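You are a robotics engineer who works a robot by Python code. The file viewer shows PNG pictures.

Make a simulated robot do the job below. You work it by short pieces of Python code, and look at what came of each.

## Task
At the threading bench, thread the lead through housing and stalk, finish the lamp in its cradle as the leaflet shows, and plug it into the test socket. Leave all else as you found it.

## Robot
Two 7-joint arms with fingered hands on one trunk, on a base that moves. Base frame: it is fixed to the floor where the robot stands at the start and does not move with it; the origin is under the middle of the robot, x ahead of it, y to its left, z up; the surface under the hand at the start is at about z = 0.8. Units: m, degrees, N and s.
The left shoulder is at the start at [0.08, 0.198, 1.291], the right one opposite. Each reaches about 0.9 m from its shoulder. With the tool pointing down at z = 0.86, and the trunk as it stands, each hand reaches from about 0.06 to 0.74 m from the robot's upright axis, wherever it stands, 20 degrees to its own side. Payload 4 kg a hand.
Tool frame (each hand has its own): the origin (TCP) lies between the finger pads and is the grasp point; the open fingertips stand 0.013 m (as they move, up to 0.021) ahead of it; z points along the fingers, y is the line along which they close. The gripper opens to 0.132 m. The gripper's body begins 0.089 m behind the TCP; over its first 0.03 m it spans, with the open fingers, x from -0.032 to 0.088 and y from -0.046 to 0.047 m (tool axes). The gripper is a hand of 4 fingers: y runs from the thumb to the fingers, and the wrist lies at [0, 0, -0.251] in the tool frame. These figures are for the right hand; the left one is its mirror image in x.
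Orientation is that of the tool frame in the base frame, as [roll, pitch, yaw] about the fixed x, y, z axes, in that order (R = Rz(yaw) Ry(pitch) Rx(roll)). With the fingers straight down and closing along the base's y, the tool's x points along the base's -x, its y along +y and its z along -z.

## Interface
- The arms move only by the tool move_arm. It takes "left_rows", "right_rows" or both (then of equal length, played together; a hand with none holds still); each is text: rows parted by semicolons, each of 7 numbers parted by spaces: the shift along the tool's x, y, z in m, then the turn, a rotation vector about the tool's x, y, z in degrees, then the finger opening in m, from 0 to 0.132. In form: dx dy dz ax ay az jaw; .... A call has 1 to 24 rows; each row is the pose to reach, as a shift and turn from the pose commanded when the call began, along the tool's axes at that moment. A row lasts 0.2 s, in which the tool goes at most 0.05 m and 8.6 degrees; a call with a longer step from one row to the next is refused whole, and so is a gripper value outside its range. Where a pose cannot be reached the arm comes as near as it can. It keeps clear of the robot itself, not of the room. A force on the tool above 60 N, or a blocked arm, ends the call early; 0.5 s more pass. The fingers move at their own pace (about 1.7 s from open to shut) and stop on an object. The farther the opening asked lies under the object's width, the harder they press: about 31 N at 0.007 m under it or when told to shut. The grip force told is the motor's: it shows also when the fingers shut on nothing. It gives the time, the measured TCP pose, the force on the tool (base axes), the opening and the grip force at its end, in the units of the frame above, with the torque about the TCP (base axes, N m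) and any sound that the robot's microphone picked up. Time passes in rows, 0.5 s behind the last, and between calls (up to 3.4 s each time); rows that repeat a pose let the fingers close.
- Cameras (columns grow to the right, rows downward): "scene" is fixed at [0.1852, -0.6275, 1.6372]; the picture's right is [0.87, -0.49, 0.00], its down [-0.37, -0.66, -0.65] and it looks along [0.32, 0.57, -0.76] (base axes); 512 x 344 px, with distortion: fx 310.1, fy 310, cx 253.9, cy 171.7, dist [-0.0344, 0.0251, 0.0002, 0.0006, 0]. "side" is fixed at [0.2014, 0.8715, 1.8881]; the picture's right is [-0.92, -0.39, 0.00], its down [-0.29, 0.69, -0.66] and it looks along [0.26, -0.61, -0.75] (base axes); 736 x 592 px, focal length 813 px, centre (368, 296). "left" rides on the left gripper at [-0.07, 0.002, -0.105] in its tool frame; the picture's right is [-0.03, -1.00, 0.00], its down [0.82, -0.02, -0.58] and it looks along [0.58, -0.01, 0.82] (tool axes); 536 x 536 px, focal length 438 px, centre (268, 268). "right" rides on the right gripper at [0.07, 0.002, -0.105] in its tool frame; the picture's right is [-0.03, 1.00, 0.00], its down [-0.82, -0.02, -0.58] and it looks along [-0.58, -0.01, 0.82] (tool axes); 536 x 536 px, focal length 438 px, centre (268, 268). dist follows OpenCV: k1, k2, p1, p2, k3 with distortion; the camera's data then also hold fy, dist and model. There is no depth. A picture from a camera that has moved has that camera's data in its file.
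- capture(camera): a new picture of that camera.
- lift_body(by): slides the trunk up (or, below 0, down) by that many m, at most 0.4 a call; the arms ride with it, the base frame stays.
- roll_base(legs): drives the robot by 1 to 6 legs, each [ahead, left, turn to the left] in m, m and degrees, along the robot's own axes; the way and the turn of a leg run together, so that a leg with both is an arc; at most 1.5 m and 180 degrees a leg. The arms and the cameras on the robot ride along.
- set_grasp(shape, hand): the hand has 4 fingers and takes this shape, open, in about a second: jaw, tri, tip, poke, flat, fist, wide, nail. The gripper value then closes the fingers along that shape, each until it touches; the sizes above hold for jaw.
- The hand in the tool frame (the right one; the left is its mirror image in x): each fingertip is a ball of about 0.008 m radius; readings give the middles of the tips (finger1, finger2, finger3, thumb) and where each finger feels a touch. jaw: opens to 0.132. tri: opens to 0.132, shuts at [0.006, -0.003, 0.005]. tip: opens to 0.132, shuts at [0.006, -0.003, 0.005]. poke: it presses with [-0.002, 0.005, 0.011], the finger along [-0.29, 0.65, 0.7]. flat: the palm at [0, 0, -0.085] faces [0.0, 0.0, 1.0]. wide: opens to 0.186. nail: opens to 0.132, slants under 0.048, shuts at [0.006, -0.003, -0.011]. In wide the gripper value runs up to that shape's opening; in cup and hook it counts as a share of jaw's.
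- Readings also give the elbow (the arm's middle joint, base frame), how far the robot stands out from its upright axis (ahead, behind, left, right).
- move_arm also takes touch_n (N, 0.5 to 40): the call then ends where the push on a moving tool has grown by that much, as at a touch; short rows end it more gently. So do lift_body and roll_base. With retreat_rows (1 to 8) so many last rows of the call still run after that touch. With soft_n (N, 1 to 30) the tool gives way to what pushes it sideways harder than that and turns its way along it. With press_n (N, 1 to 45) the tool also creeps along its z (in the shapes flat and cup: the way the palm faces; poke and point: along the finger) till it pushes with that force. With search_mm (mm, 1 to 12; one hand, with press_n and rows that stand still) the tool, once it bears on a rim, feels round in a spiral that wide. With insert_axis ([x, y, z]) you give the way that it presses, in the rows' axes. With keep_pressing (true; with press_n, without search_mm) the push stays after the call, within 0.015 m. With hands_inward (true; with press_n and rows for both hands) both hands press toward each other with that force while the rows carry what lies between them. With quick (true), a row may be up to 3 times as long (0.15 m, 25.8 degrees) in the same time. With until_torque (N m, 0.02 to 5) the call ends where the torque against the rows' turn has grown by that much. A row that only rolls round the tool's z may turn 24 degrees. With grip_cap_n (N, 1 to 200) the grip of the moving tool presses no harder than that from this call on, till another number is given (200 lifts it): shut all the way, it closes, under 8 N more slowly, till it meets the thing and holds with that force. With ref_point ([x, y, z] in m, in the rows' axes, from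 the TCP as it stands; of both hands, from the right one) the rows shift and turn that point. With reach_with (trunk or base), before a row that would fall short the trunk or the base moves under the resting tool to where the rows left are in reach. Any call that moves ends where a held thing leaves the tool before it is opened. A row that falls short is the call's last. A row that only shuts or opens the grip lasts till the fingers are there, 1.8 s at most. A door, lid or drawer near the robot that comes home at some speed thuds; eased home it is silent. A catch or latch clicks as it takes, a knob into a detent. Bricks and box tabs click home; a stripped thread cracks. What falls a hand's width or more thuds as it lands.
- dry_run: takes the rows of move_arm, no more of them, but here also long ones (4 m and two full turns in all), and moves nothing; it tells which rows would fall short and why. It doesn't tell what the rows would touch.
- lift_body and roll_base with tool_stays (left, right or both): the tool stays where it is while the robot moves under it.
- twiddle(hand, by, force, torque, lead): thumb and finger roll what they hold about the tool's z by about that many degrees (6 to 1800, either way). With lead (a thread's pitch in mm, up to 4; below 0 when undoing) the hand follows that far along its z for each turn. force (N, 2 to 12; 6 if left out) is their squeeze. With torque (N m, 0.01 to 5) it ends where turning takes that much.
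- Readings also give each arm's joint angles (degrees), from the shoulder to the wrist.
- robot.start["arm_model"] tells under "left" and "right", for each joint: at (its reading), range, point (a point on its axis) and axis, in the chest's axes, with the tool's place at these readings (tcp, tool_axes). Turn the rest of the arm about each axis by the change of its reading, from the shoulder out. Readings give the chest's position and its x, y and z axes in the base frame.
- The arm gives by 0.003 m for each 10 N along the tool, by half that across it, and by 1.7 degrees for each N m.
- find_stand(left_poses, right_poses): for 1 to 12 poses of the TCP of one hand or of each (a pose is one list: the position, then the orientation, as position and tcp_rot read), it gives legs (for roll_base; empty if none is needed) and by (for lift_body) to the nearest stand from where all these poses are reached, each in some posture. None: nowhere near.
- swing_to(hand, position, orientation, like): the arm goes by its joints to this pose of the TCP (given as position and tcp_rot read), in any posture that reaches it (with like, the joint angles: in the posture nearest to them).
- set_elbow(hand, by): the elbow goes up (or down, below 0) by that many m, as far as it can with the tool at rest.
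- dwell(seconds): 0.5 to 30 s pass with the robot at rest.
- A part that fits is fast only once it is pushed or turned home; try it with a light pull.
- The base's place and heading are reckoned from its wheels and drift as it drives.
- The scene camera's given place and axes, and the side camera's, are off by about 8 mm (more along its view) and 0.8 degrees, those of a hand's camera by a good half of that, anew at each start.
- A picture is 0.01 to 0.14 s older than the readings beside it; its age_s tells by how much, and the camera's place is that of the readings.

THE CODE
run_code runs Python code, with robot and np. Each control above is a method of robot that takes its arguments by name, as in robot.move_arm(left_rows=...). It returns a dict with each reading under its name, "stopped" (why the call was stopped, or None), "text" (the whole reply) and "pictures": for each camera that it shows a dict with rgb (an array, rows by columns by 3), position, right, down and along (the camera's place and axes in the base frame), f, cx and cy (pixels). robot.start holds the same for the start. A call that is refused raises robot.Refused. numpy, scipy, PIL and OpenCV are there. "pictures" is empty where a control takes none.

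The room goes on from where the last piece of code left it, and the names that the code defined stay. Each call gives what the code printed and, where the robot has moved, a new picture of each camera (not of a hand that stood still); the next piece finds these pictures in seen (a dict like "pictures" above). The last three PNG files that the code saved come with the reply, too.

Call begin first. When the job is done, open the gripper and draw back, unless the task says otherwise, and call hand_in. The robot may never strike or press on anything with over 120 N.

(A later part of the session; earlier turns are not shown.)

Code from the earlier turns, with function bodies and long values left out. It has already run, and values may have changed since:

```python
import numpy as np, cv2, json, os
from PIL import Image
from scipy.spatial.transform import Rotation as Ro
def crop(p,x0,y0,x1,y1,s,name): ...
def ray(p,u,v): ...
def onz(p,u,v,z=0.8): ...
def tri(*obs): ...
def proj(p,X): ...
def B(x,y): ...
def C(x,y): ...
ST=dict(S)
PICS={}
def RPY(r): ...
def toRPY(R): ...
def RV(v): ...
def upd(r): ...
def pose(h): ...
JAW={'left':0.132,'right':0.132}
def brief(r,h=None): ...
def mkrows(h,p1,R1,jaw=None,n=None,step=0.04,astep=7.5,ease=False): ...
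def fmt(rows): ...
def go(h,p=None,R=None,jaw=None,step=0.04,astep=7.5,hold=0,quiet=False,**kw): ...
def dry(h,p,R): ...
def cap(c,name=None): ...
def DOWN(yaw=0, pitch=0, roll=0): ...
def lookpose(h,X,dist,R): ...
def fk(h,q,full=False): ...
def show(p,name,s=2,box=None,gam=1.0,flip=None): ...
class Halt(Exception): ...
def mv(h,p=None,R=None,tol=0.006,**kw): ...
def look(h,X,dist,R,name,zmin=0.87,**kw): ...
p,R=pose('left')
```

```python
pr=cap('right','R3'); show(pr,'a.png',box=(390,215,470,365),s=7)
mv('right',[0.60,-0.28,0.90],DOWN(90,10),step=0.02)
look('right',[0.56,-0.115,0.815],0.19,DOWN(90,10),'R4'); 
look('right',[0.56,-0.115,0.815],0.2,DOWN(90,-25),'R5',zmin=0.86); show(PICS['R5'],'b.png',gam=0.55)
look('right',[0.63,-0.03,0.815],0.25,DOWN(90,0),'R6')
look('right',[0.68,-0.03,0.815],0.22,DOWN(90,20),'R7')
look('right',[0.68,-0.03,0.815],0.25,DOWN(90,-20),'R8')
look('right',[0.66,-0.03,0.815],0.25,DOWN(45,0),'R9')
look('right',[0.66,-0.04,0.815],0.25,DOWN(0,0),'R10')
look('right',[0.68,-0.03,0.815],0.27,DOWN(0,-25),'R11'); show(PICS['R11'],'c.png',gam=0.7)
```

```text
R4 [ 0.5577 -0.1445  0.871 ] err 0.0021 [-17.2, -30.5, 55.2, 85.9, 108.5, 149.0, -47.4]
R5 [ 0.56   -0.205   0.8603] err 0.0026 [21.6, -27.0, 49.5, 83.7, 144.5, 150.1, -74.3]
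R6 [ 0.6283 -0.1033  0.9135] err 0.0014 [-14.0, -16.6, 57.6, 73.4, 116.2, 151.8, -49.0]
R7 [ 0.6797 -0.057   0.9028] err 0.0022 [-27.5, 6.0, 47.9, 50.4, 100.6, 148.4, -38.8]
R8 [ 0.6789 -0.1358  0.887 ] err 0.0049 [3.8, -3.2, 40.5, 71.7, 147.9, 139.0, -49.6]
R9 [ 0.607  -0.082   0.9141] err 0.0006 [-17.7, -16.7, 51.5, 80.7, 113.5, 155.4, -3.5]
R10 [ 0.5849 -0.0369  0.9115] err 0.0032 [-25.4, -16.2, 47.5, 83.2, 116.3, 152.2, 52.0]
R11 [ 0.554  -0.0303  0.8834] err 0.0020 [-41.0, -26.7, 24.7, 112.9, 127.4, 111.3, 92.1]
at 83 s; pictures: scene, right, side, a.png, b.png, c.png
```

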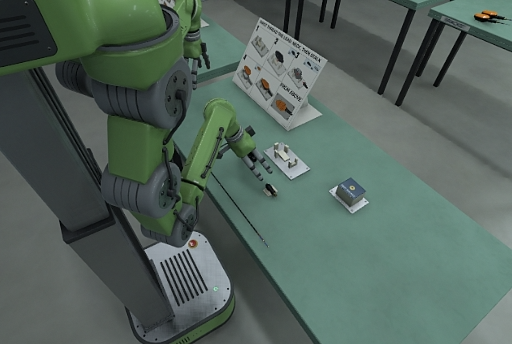

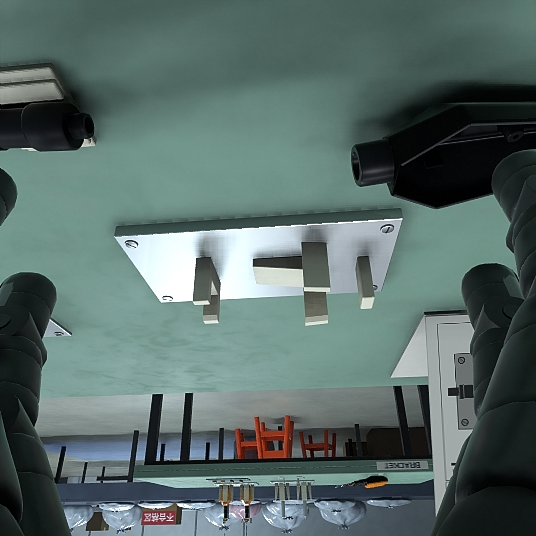

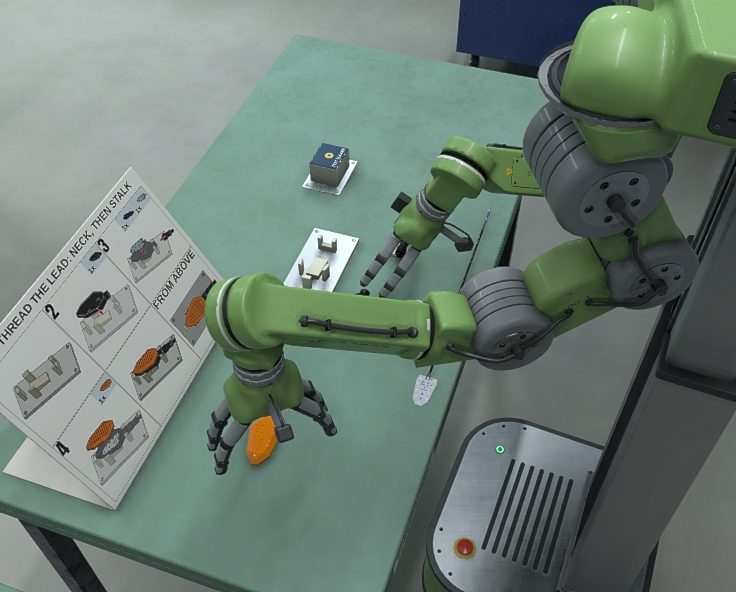

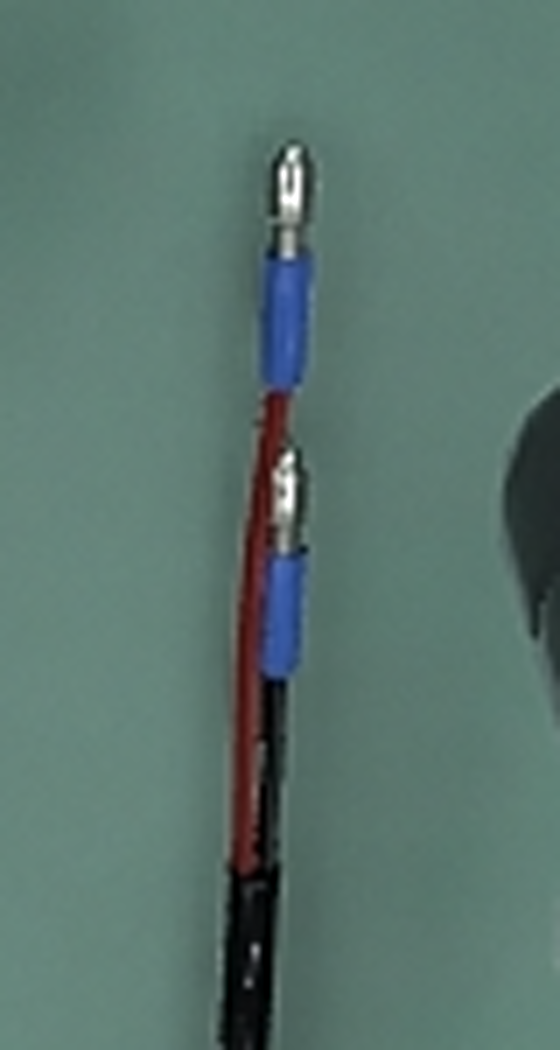

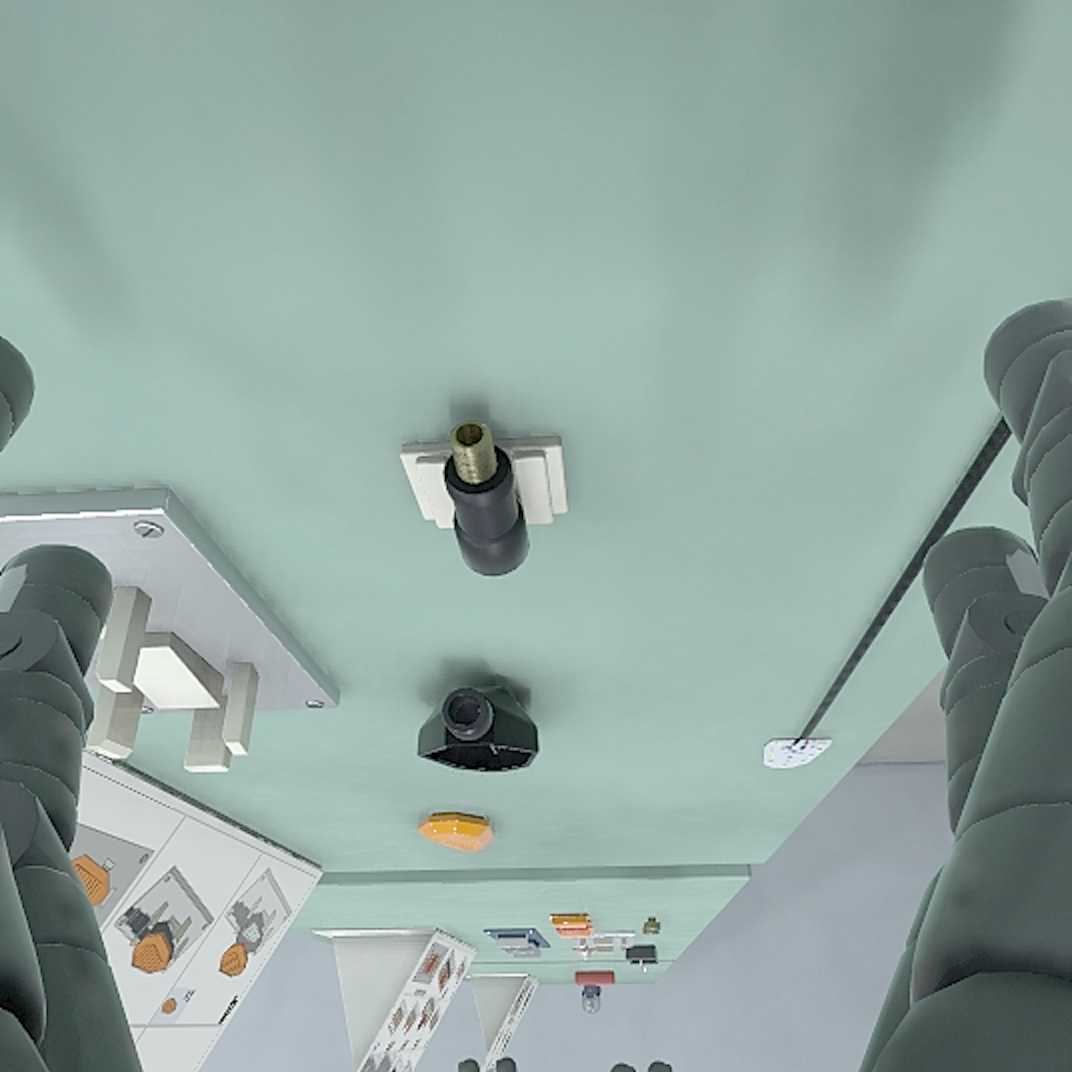

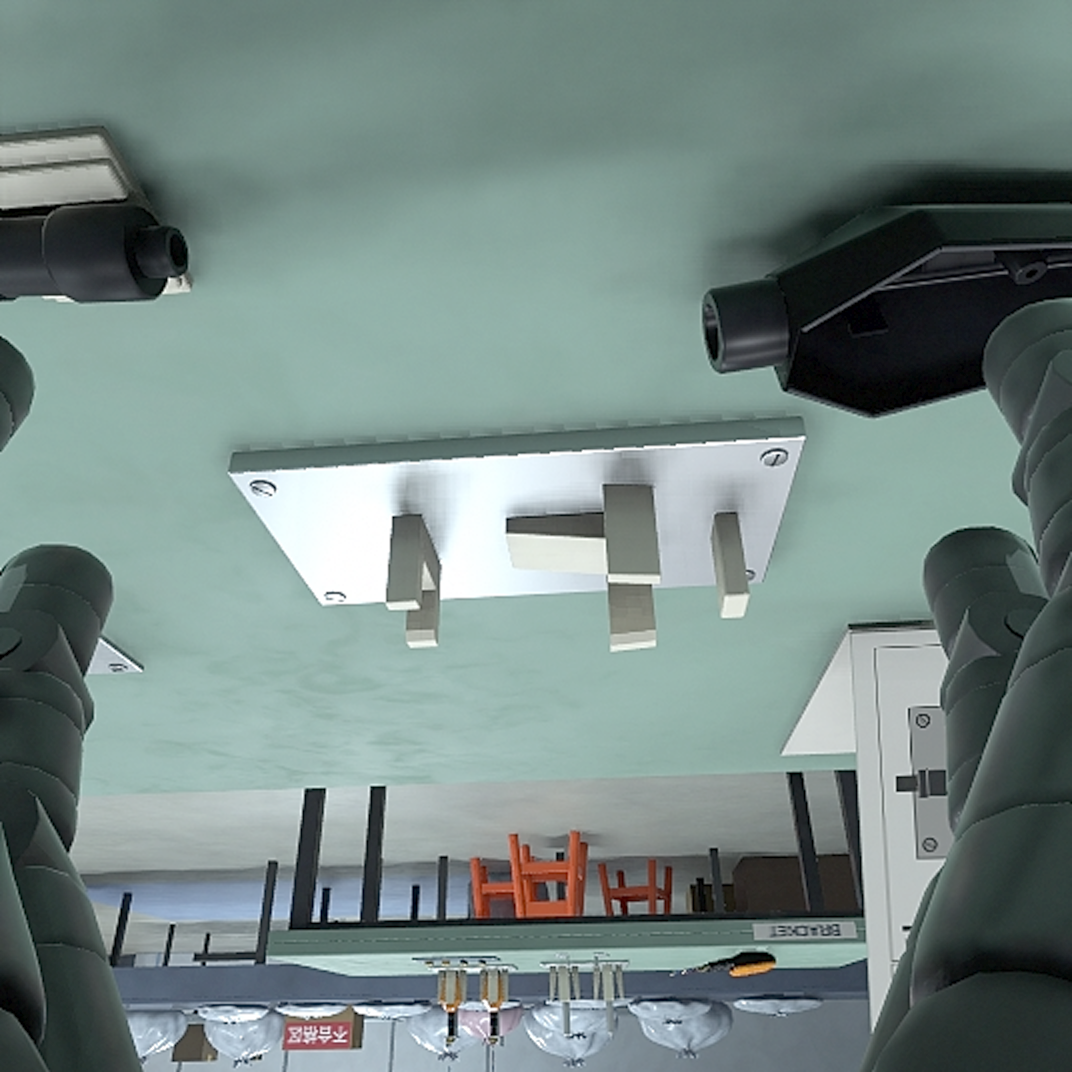

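```python
def camrel(p):
    t,R=p['tcp']; Cm=np.array([p['right'],p['down'],p['along']]).T
    return R.T@(p['position']-t),R.T@Cm
for k in ['L0','L3','L7','R0','R7']: print(k,camrel(PICS[k])[0],camrel(PICS[k])[1].ravel())
o={'A':[('L0',787,513),('L1',478,763),('L3',695,327),('L5',883,505),('L6',903,568),('L7',458,251)],
'B':[('L1',496,915),('L3',994,317),('L7',743,237)],
'C':[('L0',294,529),('L3',666,734),('L5',776,727),('L7',493,766)],
'D':[('L0',337,700),('L3',880,727),('L7',737,755)]}
SC={}
for k,v in o.items():
    SC[k],e=tri(*[(PICS[n],x/2,y/2) for n,x,y in v]); print(k,SC[k],e)
def projN(p,X):
    d=X-p['position'];z=d@p['along']
    return p['cx']+p['f']*(d@p['right'])/z,p['cy']+p['f']*(d@p['down'])/z
def rect(p,c,w,h,res,ex=(0,-1,0),ey=(-1,0,0)):
    # orthographic view of a plane through c; picture right = ex, down = ey
    a=(np.arange(int(round(w/res)))+0.5)*res-w/2;b=(np.arange(int(round(h/res)))+0.5)*res-h/2
    X=np.array(c)+a[None,:,None]*np.array(ex)+b[:,None,None]*np.array(ey)
    u,v=projN(p,X)
    return cv2.remap(p['rgb'],(u-0.5).astype(np.float32),(v-0.5).astype(np.float32),cv2.INTER_CUBIC)
names=['L0','L1','L2','L3','L4','L5','L6','L7','L8','R4','R5','R6','R7','R8','R9','R10','R11']
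def montage(PP,SC,names,w=0.024,res=0.0002):
    cols=[]
    for n in names:
        c=np.vstack([rect(PP[n],SC[k],w,w,res) for k in SC]).copy()
        cv2.putText(c,n,(2,12),0,0.45,(255,0,0),1); c[:,0]=0; c[::int(round(w/res))]=0
        cols.append(c)
    return cols
cols=montage(PICS,SC,names)
Image.fromarray(np.vstack([np.hstack(cols[:9]),np.hstack(cols[9:]+[cols[0]*0])])).save('a.png')
```

```text
L0 [-0.0696  0.0016 -0.1041] [-0.0255  0.8163  0.5771 -0.9996 -0.0191 -0.017  -0.0029 -0.5773  0.8165]
L3 [-0.0688  0.0005 -0.1048] [-0.0236  0.8172  0.5758 -0.9997 -0.0187 -0.0145 -0.001  -0.576   0.8175]
L7 [-0.0681  0.0012 -0.103 ] [-0.0254  0.8156  0.578  -0.9996 -0.0214 -0.0138  0.0011 -0.5782  0.8159]
R0 [ 0.0688  0.0022 -0.1061] [-0.024  -0.8156 -0.5781  0.9997 -0.0204 -0.0128 -0.0013 -0.5783  0.8158]
R7 [ 0.0705  0.0008 -0.1051] [-0.0267 -0.8158 -0.5777  0.9996 -0.0216 -0.0157  0.0003 -0.5779  0.8161]
A [0.6567 0.0435 0.8041] [5.6, 5.14, 3.6, 2.75, 1.91, 3.52]
B [0.7331 0.0473 0.8002] [4.86, 3.63, 1.34]
C [ 0.6669 -0.1054  0.8041] [5.08, 2.04, 1.18, 2.57]
D [ 0.7407 -0.1001  0.8034] [4.35, 1.97, 2.51]
at 83 s; pictures: a.png
```

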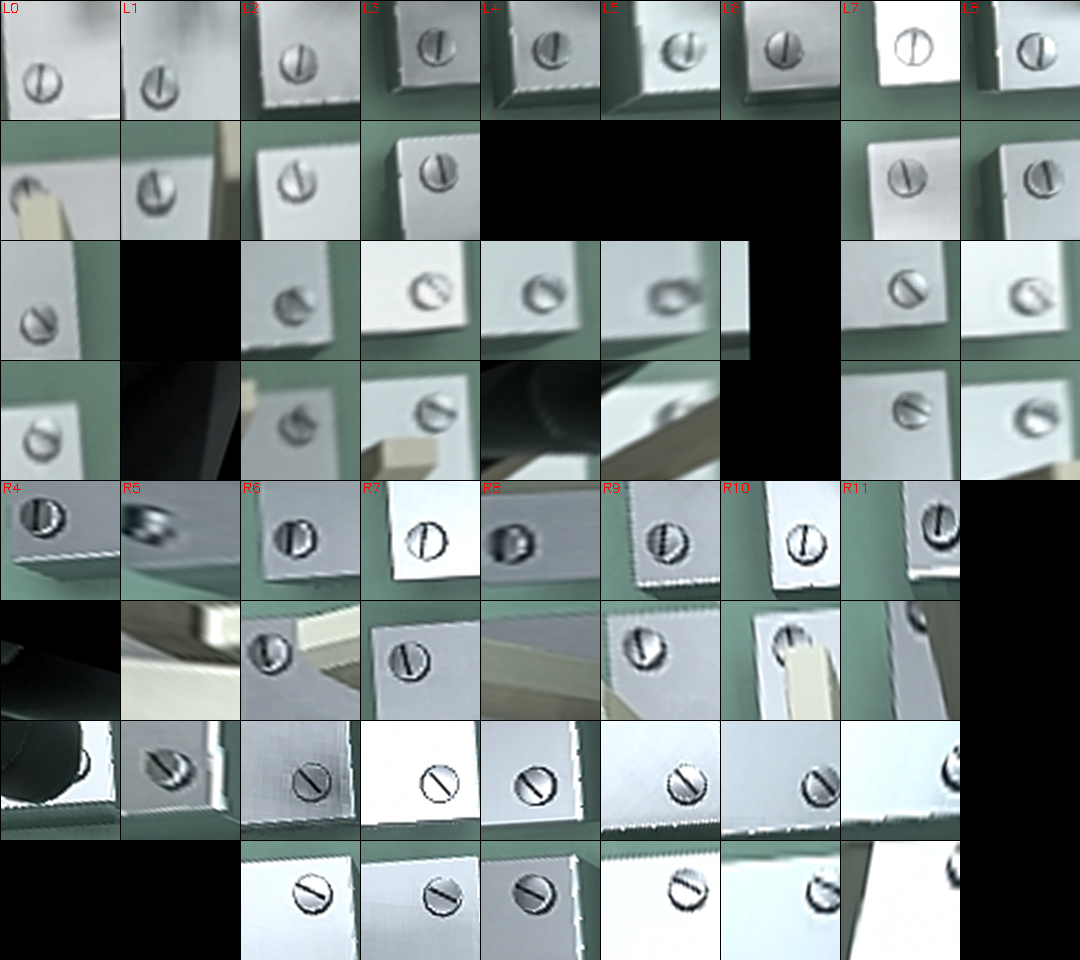

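```python
from scipy.optimize import least_squares
mp={'A':dict(L0=(42,83),L1=(160,87),L2=(299,64),L3=(437,47),L4=(552,50),L5=(682,50),L6=(784,49),L7=(913,47),L8=(1037,51),R4=(42,518),R6=(296,538),R7=(426,541),R8=(511,544),R9=(667,542),R10=(806,544),R11=(941,523)),
'B':dict(L1=(156,192),L2=(297,182),L3=(439,172),L7=(907,178),L8=(1044,178),R6=(269,653),R7=(409,661),R9=(644,648)),
'C':dict(L0=(39,325),L2=(294,306),L3=(431,291),L4=(544,294),L5=(671,298),L7=(908,288),L8=(1030,296),R5=(168,768),R6=(311,782),R7=(439,784),R8=(535,786),R9=(686,785),R10=(821,787)),
'D':dict(L0=(42,439),L2=(298,425),L3=(436,412),L7=(912,410),L8=(1037,417),R6=(312,894),R7=(442,896),R8=(534,893),R9=(687,889),R10=(826,893))}
OBS=[]
for k,d in mp.items():
    for n,(x,y) in d.items():
        X=SC[k]+np.array([-((y%120)+0.5-60),-((x%120)+0.5-60),0])*0.0002
        OBS.append((k,n,proj(PICS[n],X)))
OBS+=[('C','R11',np.array([263,488])/2),('D','R11',np.array([334,597])/2)]
REL={h:(np.mean([camrel(p)[0] for p in PICS.values() if p['cam']==h],0),Ro.from_matrix([camrel(p)[1] for p in PICS.values() if p['cam']==h]).mean().as_matrix()) for h in('left','right')}
def corr(p,c,mode=0):
    q=dict(p)
    if mode==0: o=np.array(p['position']);Cm=np.array([p['right'],p['down'],p['along']]).T
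    else:
        t,R=p['tcp'];o=t+R@REL[p['cam']][0];Cm=R@REL[p['cam']][1]
    q['position']=o+Cm@c[:3];Cm=Cm@RV(c[3:6]);q['right'],q['down'],q['along']=Cm.T
    if len(c)>6: q['f']=p['f']*(1+c[6])
    return q
def BA(OBS,X0,mode,nc=6):
    ks=list(X0)
    def res(x):
        c={'left':x[:nc],'right':x[nc:2*nc]};P={k:x[2*nc+3*i:2*nc+3+3*i] for i,k in enumerate(ks)}
        Q={n:corr(PICS[n],c[PICS[n]['cam']],mode) for n in set(o[1] for o in OBS)}
        r=[proj(Q[n],P[k])-uv for k,n,uv in OBS]
        return np.concatenate(r+[x[0:3]/0.02,x[nc:nc+3]/0.02,x[3:6]/2,x[nc+3:nc+6]/2])
    s=least_squares(res,np.concatenate([np.zeros(2*nc)]+[X0[k] for k in ks]),x_scale='jac')
    r=s.fun[:2*len(OBS)].reshape(-1,2)
    return s.x[:nc],s.x[nc:2*nc],{k:s.x[2*nc+3*i:2*nc+3+3*i] for i,k in enumerate(ks)},r
for mode in (0,1):
    cl,cr,P,r=BA(OBS,SC,mode); print(mode,cl,cr,P,'rms',r.std())
    for n in names: print(n,r[[o[1]==n for o in OBS]].round(1).tolist())
```

```text
0 [-0.009   0.0036 -0.004   0.2107  0.4331  0.295 ] [ 0.0055  0.0019  0.0005  0.5593 -0.2402 -0.1334] {'A': array([0.6521, 0.0395, 0.8081]), 'B': array([0.7259, 0.0443, 0.8077]), 'C': array([ 0.6615, -0.1086,  0.808 ]), 'D': array([ 0.7352, -0.1039,  0.8084])} rms 1.1659677996409858
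L0 [[-1.4, -1.2], [-0.7, -0.7], [-1.1, -0.4]]
L1 [[-0.6, 0.1], [-0.5, 0.2]]
L2 [[1.8, -0.7], [1.3, -1.1], [1.2, -0.0], [1.1, 0.5]]
L3 [[-0.7, -0.3], [-1.6, -0.9], [-0.5, -0.2], [-0.5, -0.1]]
L4 [[-0.2, 0.5], [-0.1, 0.4]]
L5 [[-0.1, -0.6], [0.1, 0.2]]
L6 [[0.4, 0.5]]
L7 [[-0.4, -0.7], [-0.3, -1.1], [-0.7, -0.4], [-0.1, -0.7]]
L8 [[1.9, 2.2], [0.7, 1.4], [0.8, 1.3], [0.5, 1.4]]
R4 [[1.6, -0.4]]
R5 [[0.2, 1.4]]
R6 [[-0.3, 0.9], [-0.2, -0.2], [-0.4, 0.6], [-0.4, 0.6]]
R7 [[0.4, 1.0], [0.5, 0.2], [0.7, 0.8], [1.1, 0.7]]
R8 [[0.3, 0.3], [-0.2, -1.8], [0.2, -1.2]]
R9 [[-3.1, 0.5], [-2.7, -0.1], [-2.0, 0.4], [-1.3, -0.4]]
R10 [[-2.3, -0.4], [-1.9, -1.0], [-1.6, -0.1]]
R11 [[4.2, -1.1], [3.2, -0.8], [3.4, 0.2]]
1 [-0.0095  0.0034 -0.007   0.0349  0.6564  0.1128] [ 0.0009 -0.     -0.0023 -0.1912  0.722  -0.2371] {'A': array([0.652 , 0.0406, 0.8101]), 'B': array([0.7263, 0.0457, 0.8102]), 'C': array([ 0.6625, -0.1089,  0.8095]), 'D': array([ 0.7365, -0.1036,  0.8101])} rms 0.9223719863383851
L0 [[-0.1, 0.1], [-0.0, 0.4], [-0.2, 0.2]]
L1 [[0.3, -0.5], [0.1, 0.2]]
L2 [[-0.0, 0.6], [-0.5, 0.4], [0.4, 0.7], [0.1, 0.7]]
L3 [[0.6, 1.4], [0.8, 1.6], [0.2, 0.7], [0.0, 0.8]]
L4 [[1.6, 1.0], [1.3, 0.5]]
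L5 [[-0.9, -0.6], [-0.2, -1.2]]
L6 [[-1.6, -0.1]]
L7 [[-0.5, 0.2], [-0.6, -0.2], [0.1, -0.5], [-0.4, -1.3]]
L8 [[0.0, -1.1], [0.1, -1.2], [-0.0, -1.3], [-0.5, -1.3]]
R4 [[-0.1, 0.3]]
R5 [[0.2, 0.5]]
R6 [[1.2, 1.1], [0.5, 0.7], [2.1, 0.9], [0.4, 1.2]]
R7 [[-0.0, 0.2], [-0.6, 0.6], [0.3, -0.9], [-0.7, -1.0]]
R8 [[-2.1, -1.3], [-1.7, -0.6], [-0.8, 0.2]]
R9 [[0.4, -1.7], [-0.1, -1.9], [1.2, -1.3], [1.1, -1.5]]
R10 [[-1.3, 1.3], [-1.9, 0.5], [-1.9, 0.6]]
R11 [[2.2, 0.7], [0.7, 0.7], [0.7, 0.2]]
at 83 s; pictures: none, as the robot has not moved
```

```python
def base_cam(p,w=0.5):
    o0=np.array(p['position']);C0=np.array([p['right'],p['down'],p['along']]).T
    t,R=p['tcp'];o1=t+R@REL[p['cam']][0];C1=R@REL[p['cam']][1]
    return (1-w)*o0+w*o1,Ro.from_matrix([C0,C1]).mean(weights=[1-w+1e-9,w+1e-9]).as_matrix()
def mkcam(p,o,Cm):
    q=dict(p);q['position']=o;q['right'],q['down'],q['along']=Cm.T;return q
def app(o,Cm,c): return o+Cm@c[:3],Cm@RV(c[3:6])
def BA2(OBS,X0,w=0.5,sp=0.0007,sr=0.1,spx=0.3):
    ks=list(X0);ns=sorted(set(o[1] for o in OBS));B0={n:base_cam(PICS[n],w) for n in ns}
    def unpack(x):
        c={'left':x[:6],'right':x[6:12]};P={k:x[12+3*i:15+3*i] for i,k in enumerate(ks)}
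        V=x[12+3*len(ks):].reshape(-1,6)
        Q={n:mkcam(PICS[n],*app(*app(*B0[n],c[PICS[n]['cam']]),V[i])) for i,n in enumerate(ns)}
        return c,P,V,Q
    def res(x):
        c,P,V,Q=unpack(x)
        r=[(proj(Q[n],P[k])-uv)/spx for k,n,uv in OBS]
        return np.concatenate(r+[(V/np.array([sp]*3+[sr]*3)).ravel(),x[0:3]/0.005,x[6:9]/0.005,x[3:6]/0.5,x[9:12]/0.5])
    s=least_squares(res,np.concatenate([np.zeros(12)]+[X0[k] for k in ks]+[np.zeros(6*len(ns))]),x_scale='jac')
    c,P,V,Q=unpack(s.x)
    cov=np.linalg.inv(s.jac.T@s.jac)
    return c,P,V,Q,s.fun[:2*len(OBS)].reshape(-1,2)*spx,s.cost,np.sqrt(np.diag(cov))[:15]
for w in (0,0.3,0.5,0.7,1):
    c,P,V,Q,r,cost,sd_=BA2(OBS,SC,w); print(w,cost,c,r.std(),V.std(0))
c,P,V,Q,r,cost,sd_=BA2(OBS,SC,0.5); print(P,sd_)
CAL=c
def show2(ps,name,boxes,s,gam=0.8):
    ims=[]
    for p,b in zip(ps,boxes):
        im=cv2.resize(np.ascontiguousarray(p['rgb'][b[1]:b[3],b[0]:b[2]]),None,fx=s,fy=s,interpolation=cv2.INTER_CUBIC)
        ims.append((255*(im/255.)**gam).astype(np.uint8))
    H=max(i.shape[0] for i in ims)
    Image.fromarray(np.hstack([np.pad(i,((0,H-i.shape[0]),(0,0),(0,0))) for i in ims])).save(name)
show(PICS['R7'],'a.png'); show(PICS['R8'],'b.png',gam=0.7); show(PICS['R10'],'c.png',gam=0.7)
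```

```text
0 25.199498451560764 {'left': array([-0.0079,  0.0027, -0.0041, -0.0056,  0.2697,  0.1728]), 'right': array([ 0.0038,  0.0006,  0.0003,  0.2065,  0.1272, -0.0557])} 0.1100254828326424 [0.0006 0.0003 0.0005 0.0257 0.0569 0.0292]
0.3 18.736481116486843 {'left': array([-0.0079,  0.0028, -0.0047, -0.001 ,  0.2926,  0.1485]), 'right': array([ 0.0035,  0.0009, -0.0004,  0.2056,  0.1648, -0.0771])} 0.10550809639543847 [0.0005 0.0003 0.0004 0.0194 0.0454 0.0264]
0.5 16.874122022014127 {'left': array([-0.0079,  0.0029, -0.0051,  0.0022,  0.308 ,  0.132 ]), 'right': array([ 0.0034,  0.001 , -0.0009,  0.2051,  0.1901, -0.0915])} 0.10482017197613737 [0.0004 0.0003 0.0004 0.0194 0.0399 0.0275]
0.7 16.963019546053047 {'left': array([-0.0079,  0.003 , -0.0055,  0.0053,  0.3234,  0.1154]), 'right': array([ 0.0032,  0.0012, -0.0013,  0.2047,  0.2157, -0.106 ])} 0.10605176989211135 [0.0004 0.0003 0.0004 0.0229 0.0371 0.0307]
1 20.744031809798688 {'left': array([-0.0079,  0.0031, -0.0061,  0.0102,  0.3468,  0.0902]), 'right': array([ 0.003 ,  0.0015, -0.0021,  0.2041,  0.2544, -0.1278])} 0.11133926973040692 [0.0004 0.0004 0.0004 0.0322 0.0391 0.0382]
{'A': array([0.6523, 0.0401, 0.8089]), 'B': array([0.7262, 0.045 , 0.8089]), 'C': array([ 0.6621, -0.1087,  0.8086]), 'D': array([ 0.7361, -0.1039,  0.8088])} [0.0007 0.0008 0.0011 0.1199 0.1354 0.1511 0.0008 0.0008 0.0011 0.1097 0.1563 0.1468 0.0004 0.0004 0.0008]
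at 83 s; pictures: a.png, b.png, c.png
```

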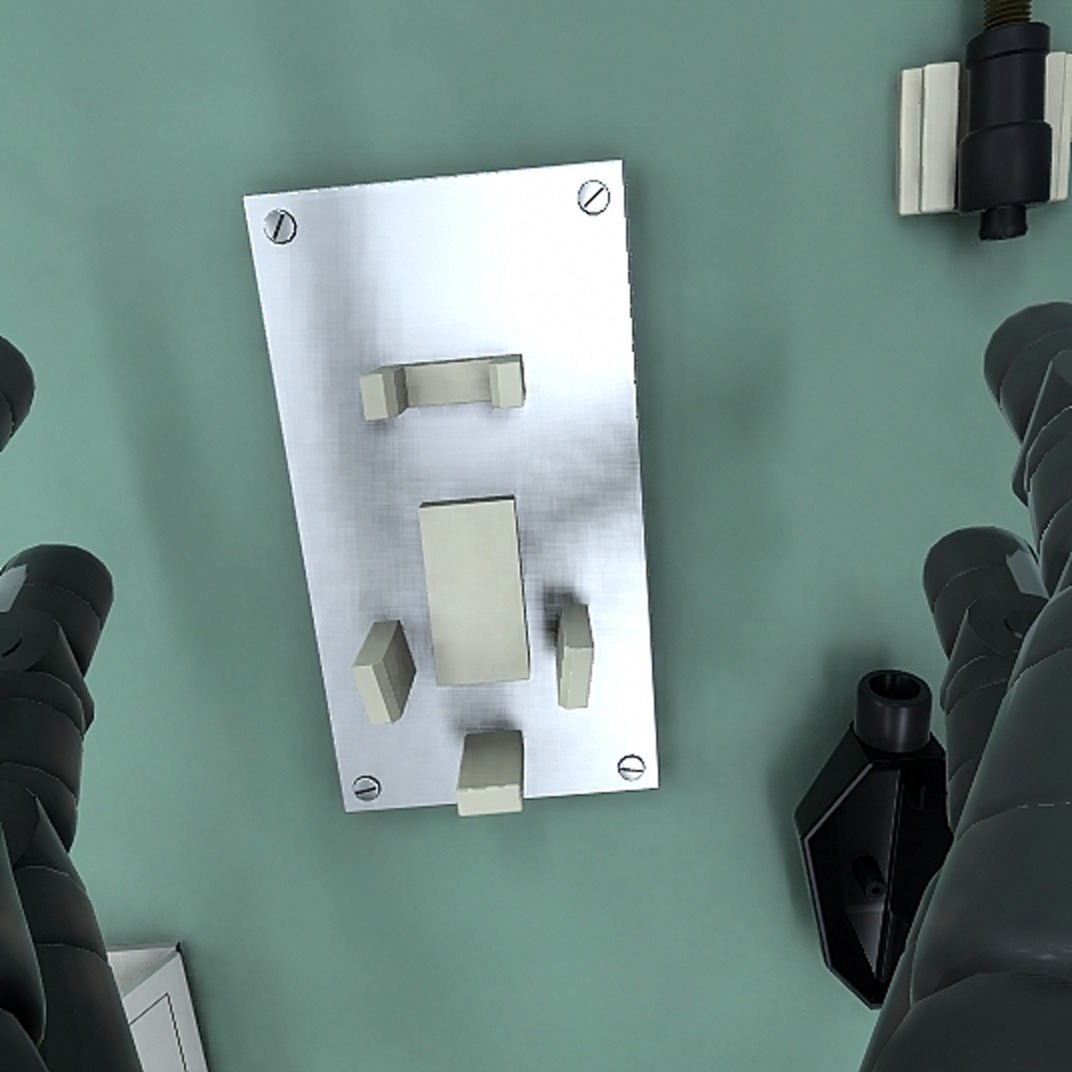

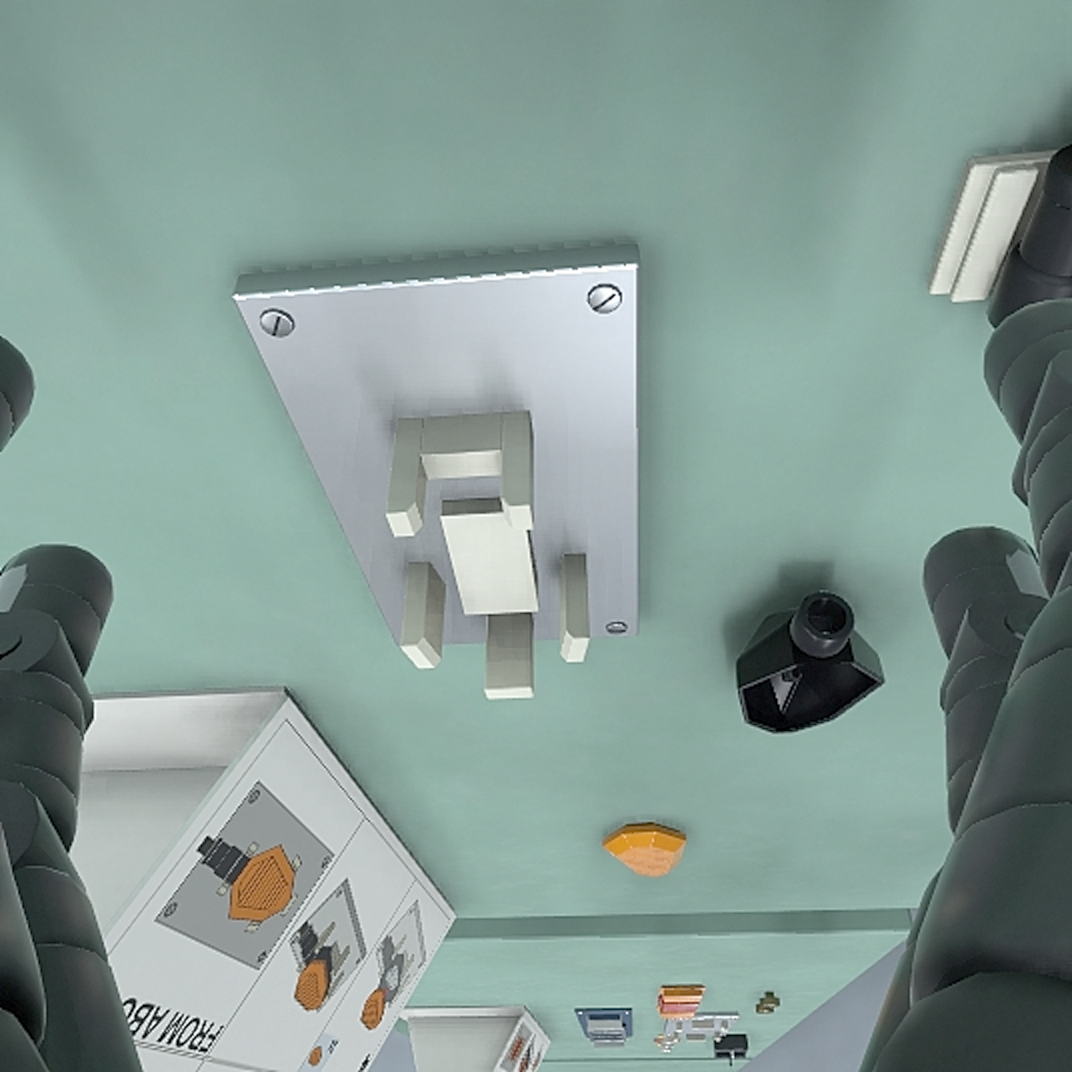

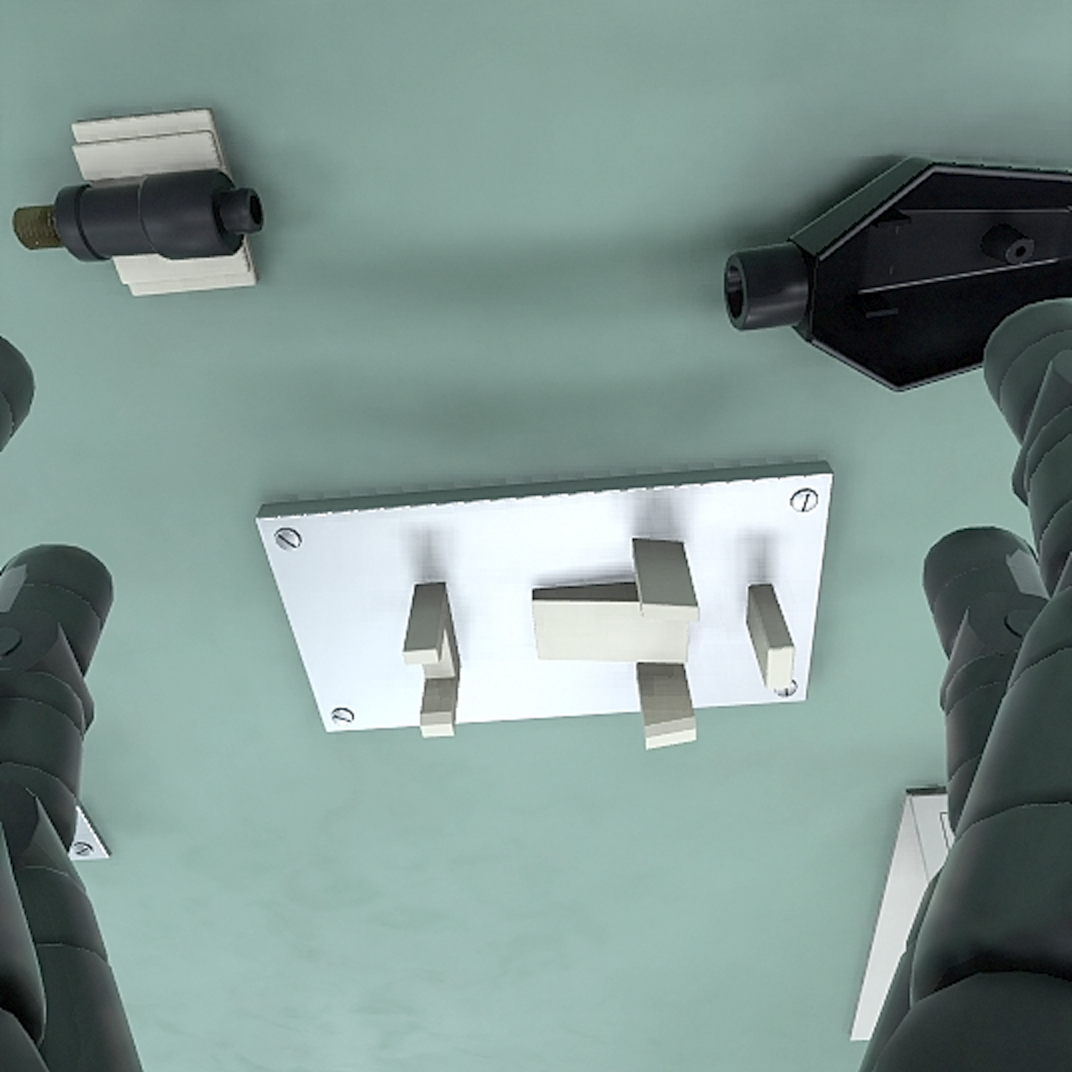

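```python
F={
'Un1':dict(R7=(523,361),R10=(404,651),L0=(405,641),L7=(557,703),R8=(532,504)),
'Un2':dict(R7=(525,405),R10=(438,649),L0=(437,640),L7=(556,665),R8=(532,528)),
'Uf1':dict(R7=(360,377),R10=(421,738),L0=(416,722),L7=(687,697),R8=(386,515)),
'Uf2':dict(R7=(364,420),R10=(454,736),L0=(446,722),L7=(688,662),R8=(392,536)),
'Us1':dict(R8=(421,456),R7=(404,367),L7=(652,673)),
'Us2':dict(R8=(500,451),L7=(581,676)),
'E1':dict(R7=(521,811),R10=(793,646),L7=(578,271),L3=(839,403)),
'E2':dict(R7=(458,814),R10=(789,686),L7=(645,268),L3=(908,398)),
'S1':dict(R10=(641,603),R7=(592,647),L7=(500,453),L0=(630,603)),
'S2':dict(R10=(696,606),R7=(587,707),L7=(509,393),L0=(683,608)),
'P1':dict(R7=(514,501),R10=(533,602),L7=(568,547)),
'P2':dict(R7=(420,507),R10=(537,658),L7=(654,544),R8=(441,515)),
'P3':dict(R7=(436,685),R10=(684,662),L7=(653,379),R8=(465,614)),
'P4':dict(R7=(529,679),L7=(562,381),R8=(537,611)),
'Hw+':dict(L0=(881,415),L1=(521,703),L3=(525,306),L5=(740,536),L6=(753,534),L7=(272,195),R10=(899,391),R11=(874,417)),
'Hw-':dict(L0=(921,212),L1=(509,520),L3=(302,316),L5=(529,539),L6=(528,543),L7=(56,205),R10=(932,163),R11=(941,244)),
'Hn+':dict(L1=(411,663),L3=(462,406),L6=(688,640),L5=(666,596),L7=(216,301),R10=(808,342),R11=(783,394)),
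'Hn-':dict(L1=(399,598),L3=(385,411),L6=(601,644),L5=(596,597),L7=(135,305),R10=(817,257),R11=(802,329)),
'Hm+':dict(L1=(721,652),L3=(473,79),L5=(730,383),L6=(712,329)),
'Hm-':dict(L1=(725,528),L3=(305,91),L5=(558,386),L6=(555,335)),
'Ht+':dict(L1=(801,600),L5=(674,314),L6=(650,253)),
'Ht-':dict(L1=(805,569),L5=(625,314),L6=(610,254)),
'boss':dict(L0=(997,292),L1=(647,568),L3=(406,154),L5=(637,401),L6=(628,404),L7=(173,78),R10=(1019,250),R11=(1031,270),R7=(875,888)),
'neck':dict(R7=(894,687),R8=(826,613),R5=(463,708),R10=(735,292),L0=(735,318),R11=(713,331)),
'spig':dict(L0=(286,218),R10=(255,210),R11=(178,251),L3=(395,717),L9=(591,482),L5=(545,719)),
'thr':dict(R5=(469,434),R3=(446,914),L0=(57,224),R10=(18,228)),
'rib+':dict(L1=(510,620),L3=(464,301),L5=(673,500),R10=(882,313),L0=(869,344)),
'rib-':dict(L1=(505,546),L3=(376,303),L5=(588,502),R10=(894,220),L7=(142,216)),
}
def ccam(p,w=0.5): return mkcam(p,*app(*base_cam(p,w),CAL[p['cam']]))
OB2=list(OBS);X0=dict(P)
for k,d in F.items():
    X0[k],e=tri(*[(Q.get(n) or ccam(PICS[n]),x/2,y/2) for n,(x,y) in d.items()])
    OB2+=[(k,n,np.array(xy)/2) for n,xy in d.items()]
c,P,V,Q,r,cost,sd_=BA2(OB2,X0,0.55,spx=0.6); print(c,r.std(),sd_)
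print([(o[0],o[1],rr.round(1)) for o,rr in zip(OB2,r) if np.linalg.norm(rr)>1.3])
CAL=c
Oc=np.mean([P[k] for k in 'ABCD'],0); ev=(P['B']+P['D']-P['A']-P['C']);eu=(P['C']+P['D']-P['A']-P['B'])
yawc=np.degrees((np.arctan2(ev[1],ev[0])+2*np.arctan2(eu[0],-eu[1]))/3); print(Oc,yawc)
Rc=RV([0,0,yawc-90]); Oc[2]=0.8   # cradle frame: x toward the neck
for k in P: print(k,P[k],(Rc.T@(P[k]-Oc)*1000).round(1))
```

```text
{'left': array([-0.0078,  0.0034, -0.0058,  0.0044,  0.2659, -0.0117]), 'right': array([ 0.0035,  0.0019, -0.0008,  0.2595,  0.199 , -0.1417])} 0.4129745742724597 [0.0006 0.0007 0.0009 0.1058 0.1078 0.1223 0.0006 0.0007 0.0009 0.097  0.1183 0.1157 0.0004 0.0004 0.0008]
[('Un2', 'R7', array([-0.6,  1.3])), ('Hn+', 'L3', array([1. , 1.3])), ('Hn+', 'R11', array([ 0.6, -1.8])), ('Hm-', 'L1', array([ 1.5, -0.6])), ('Hm-', 'L6', array([0. , 1.7]))]
[ 0.6941 -0.0317  0.8096] 3.8099732574380902
A [0.6522 0.0401 0.8096] [-74.4 -37.    9.6]
B [0.726  0.045  0.8096] [-74.4  37.    9.6]
C [ 0.6621 -0.1084  0.8096] [ 74.4 -37.    9.6]
D [ 0.7359 -0.1035  0.8097] [74.4 37.   9.7]
Un1 [ 0.6794 -0.073   0.8393] [ 40.3 -17.4  39.3]
Un2 [ 0.6792 -0.0634  0.8389] [ 30.7 -16.9  38.9]
Uf1 [ 0.7135 -0.0709  0.8399] [40.4 16.8 39.9]
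Uf2 [ 0.7135 -0.0615  0.8393] [31.  17.4 39.3]
Us1 [ 0.7067 -0.0715  0.8226] [40.6  9.9 22.6]
Us2 [ 0.6869 -0.073   0.8225] [40.7 -9.9 22.5]
E1 [0.6819 0.0346 0.8378] [-67.   -7.7  37.8]
E2 [0.6976 0.0358 0.8371] [-67.1   8.   37.1]
S1 [ 0.6646 -0.0082  0.8384] [-25.4 -27.8  38.4]
S2 [0.6661 0.0066 0.8385] [-40.1 -25.3  38.5]
P1 [ 0.6826 -0.0376  0.8154] [  5.1 -11.9  15.4]
P2 [ 0.7061 -0.0365  0.8147] [ 5.6 11.7 14.7]
P3 [0.7032 0.0089 0.8207] [-39.9  11.8  20.7]
P4 [0.6797 0.008  0.8205] [-40.6 -11.7  20.5]
Hw+ [0.6094 0.0512 0.828 ] [-88.3 -78.9  28. ]
Hw- [0.5588 0.0476 0.8278] [ -88.1 -129.7   27.8]
Hn+ [0.5954 0.0269 0.8309] [-65.  -94.5  30.9]
Hn- [0.5763 0.0257 0.8311] [ -65.1 -113.7   31.1]
Hm+ [0.5981 0.0962 0.8221] [-134.   -87.2   22.1]
Hm- [0.5638 0.093  0.8213] [-133.1 -121.7   21.3]
Ht+ [0.5841 0.1122 0.8203] [-150.9 -100.1   20.3]
Ht- [0.5753 0.1116 0.8201] [-150.8 -109.    20.1]
boss [0.5821 0.0792 0.8112] [-118.1 -104.4   11.2]
neck [0.5869 0.0114 0.8213] [ -50.1 -104.    21.3]
spig [ 0.5684 -0.0976  0.8137] [  57.4 -129.8   13.7]
thr [ 0.5718 -0.1536  0.8118] [ 113.5 -130.1   11.8]
rib+ [0.5948 0.0482 0.816 ] [-86.3 -93.7  16. ]
rib- [0.5735 0.0467 0.8159] [ -86.3 -115.1   15.9]
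at 83 s; pictures: none, as the robot has not moved
```

```python
def grip(h,g,n=1,**kw):
    JAW[h]=g
    r=upd(robot.move_arm(**{h+'_rows':'; '.join(['0 0 0 0 0 0 %.4f'%g]*n)},**kw)); return r
def shape(h,s):
    r=upd(robot.set_grasp(shape=s,hand=h)); JAW[h]=0.132; return r
mv('right',[0.62,-0.08,0.95],DOWN(0,0))
mv('right',[0.62,-0.05,0.95],DOWN(90,0))
mv('left',[0.62,0.25,0.96],DOWN(90,10))
R=DOWN(90,45); p=lookpose('left',[0.62,-0.05,0.96],0.22,R); print(p); dry('left',p,R)
ims=[]
for s in ['jaw','tri','tip','nail']:
    shape('right',s)
    for g in [0.03,0.012,0.004,0.0]:
        r=grip('right',g); print(s,g,ST['right_finger_gap'],ST['right_finger_force'],ST['right_fingertips'])
        if g==0.004: ims.append(cap('right')['rgb'])
Image.fromarray(np.vstack([np.hstack(ims[:2]),np.hstack(ims[2:])])).save('a.png')
print(r['text'])
```

```text
[0.6191 0.0431 0.9723]
left hand would fall short: row 6 (row 6: joint 5 at its end (1 is at the shoulder); short by 0.02 m and 3.0 degrees; another posture of the arm reaches the last pose; with reach_with the robot looks for a place from which the rows are in reach)
left fingertips at the last pose, as now bent (base frame): [[0.545, 0.053, 0.956], [0.545, 0.027, 0.982], [0.693, 0.027, 0.982], [0.693, 0.052, 0.956]]
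jaw 0.03 0.031 0.0 [[0.0172, 0.022, 0.0056], [-0.0181, 0.0217, 0.005], [-0.018, -0.0223, 0.0053], [0.0179, -0.0234, 0.0058]]
jaw 0.012 0.0101 0.1 [[0.0184, 0.0067, 0.0025], [-0.0182, 0.0063, 0.0024], [-0.0182, -0.0057, 0.0016], [0.0184, -0.0076, 0.0032]]
jaw 0.004 0.0042 0.1 [[0.0186, 0.0063, 0.0043], [-0.0183, 0.0085, 0.0039], [-0.018, -0.0082, 0.0042], [0.0175, -0.009, 0.0048]]
jaw 0.0 0.0 31.2 [[0.0179, 0.0049, 0.0039], [-0.0187, 0.0046, 0.004], [-0.0178, -0.0049, 0.0042], [0.0184, -0.0048, 0.0053]]
tri 0.03 0.0296 0.0 [[0.0181, 0.022, 0.0052], [-0.0174, 0.0232, 0.0048], [-0.0178, -0.0227, 0.0055], [0.0174, -0.0226, 0.0051]]
tri 0.012 0.011 0.1 [[0.0187, 0.0132, 0.0047], [-0.0178, 0.0127, 0.0053], [-0.018, -0.014, 0.005], [0.0168, -0.0135, 0.0053]]
tri 0.004 0.0048 0.2 [[0.0184, 0.0097, 0.0052], [-0.0183, 0.0094, 0.0046], [-0.0181, -0.0099, 0.0053], [0.0181, -0.0103, 0.0047]]
tri 0.0 0.0001 30.8 [[0.0179, 0.0048, 0.0043], [-0.0184, 0.0051, 0.0043], [-0.0174, -0.0039, 0.0032], [0.018, -0.0034, 0.0041]]
tip 0.03 0.029 0.0 [[0.0178, 0.0221, 0.0058], [-0.0185, 0.0224, 0.0046], [-0.0181, -0.0224, 0.0052], [0.0176, -0.0229, 0.005]]
tip 0.012 0.0125 0.1 [[0.0182, 0.0133, 0.0052], [-0.0178, 0.0123, 0.0058], [-0.0178, -0.0131, 0.0048], [0.0187, -0.0141, 0.0045]]
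tip 0.004 0.0049 0.0 [[0.0178, 0.009, 0.0044], [-0.0179, 0.0091, 0.0051], [-0.0175, -0.0091, 0.0045], [0.0183, -0.0086, 0.0044]]
tip 0.0 0.0002 31.4 [[0.0181, 0.0063, 0.0046], [-0.018, 0.0039, 0.004], [-0.0185, -0.0055, 0.0033], [0.0179, -0.004, 0.0041]]
nail 0.03 0.0305 0.0 [[0.0182, 0.0228, -0.0108], [-0.0182, 0.0223, -0.0107], [-0.0184, -0.023, -0.0109], [0.0179, -0.0242, -0.0099]]
nail 0.012 0.0116 0.0 [[0.0187, 0.012, -0.0105], [-0.0183, 0.0126, -0.0108], [-0.0178, -0.0125, -0.0107], [0.0181, -0.0158, -0.0116]]
nail 0.004 0.0032 0.1 [[0.0176, 0.01, -0.0106], [-0.0174, 0.0095, -0.0112], [-0.0184, -0.0093, -0.0109], [0.0182, -0.0101, -0.0103]]
nail 0.0 0.0 30.5 [[0.0178, 0.006, -0.0116], [-0.0182, 0.0061, -0.0109], [-0.0173, -0.0062, -0.0109], [0.0178, -0.0049, -0.0115]]
clock: 116.0
left_position: [0.6198, 0.2486, 0.9617]
left_tcp_rot: [-179.9, -9.9, -90.0]
left_wrist_force: [-0.4, -0.2, 1.2]
left_mean force: [-0.06, -0.33, -0.06]
left_torque: [-0.01, -0.01, -0.02]
left_finger_gap: 0.1318
left_finger_force: 0.1
left_shape: jaw
left_fingertips: [[-0.0183, 0.0732, 0.0056], [0.0182, 0.0742, 0.0051], [0.0178, -0.0738, 0.0055], [-0.0174, -0.0736, 0.0055]]
left_joint angles: [13.9, -24.7, 73.0, 62.2, 130.7, 147.3, -70.2]
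left_elbow: [0.3291, 0.2161, 1.1396]
right_position: [0.6201, -0.0489, 0.9509]
right_tcp_rot: [-179.9, -0.4, -90.2]
right_wrist_force: [0.1, 0.7, -0.4]
right_mean force: [0.25, -0.09, 0.25]
right_torque: [0.03, -0.02, 0.02]
right_finger_gap: 0.0
right_finger_force: 30.5
right_shape: nail
right_fingertips: [[0.0178, 0.006, -0.0116], [-0.0182, 0.0061, -0.0109], [-0.0173, -0.0062, -0.0109], [0.0178, -0.0049, -0.0115]]
right_joint angles: [-22.1, -19.2, 67.0, 62.6, 123.1, 143.3, -33.9]
right_elbow: [0.3401, -0.1635, 1.1328]
right joints allow a turn about the tool's z of: [220.0, -150.0]
trunk travel left (down, up): [-0.785, 0.055]
robot x, y, heading: [0.1743, 0.0023, 0.6]
stands out: [0.532, 0.275, 0.361, 0.291]
chest position: [0.1766, 0.0004, 1.3767]
chest axes: [[1.0, 0.0063, -0.0017], [-0.0063, 1.0, -0.0005], [0.0017, 0.0005, 1.0]]
stops so far: 2
at 116 s; pictures: scene, right, left, side, a.png
```

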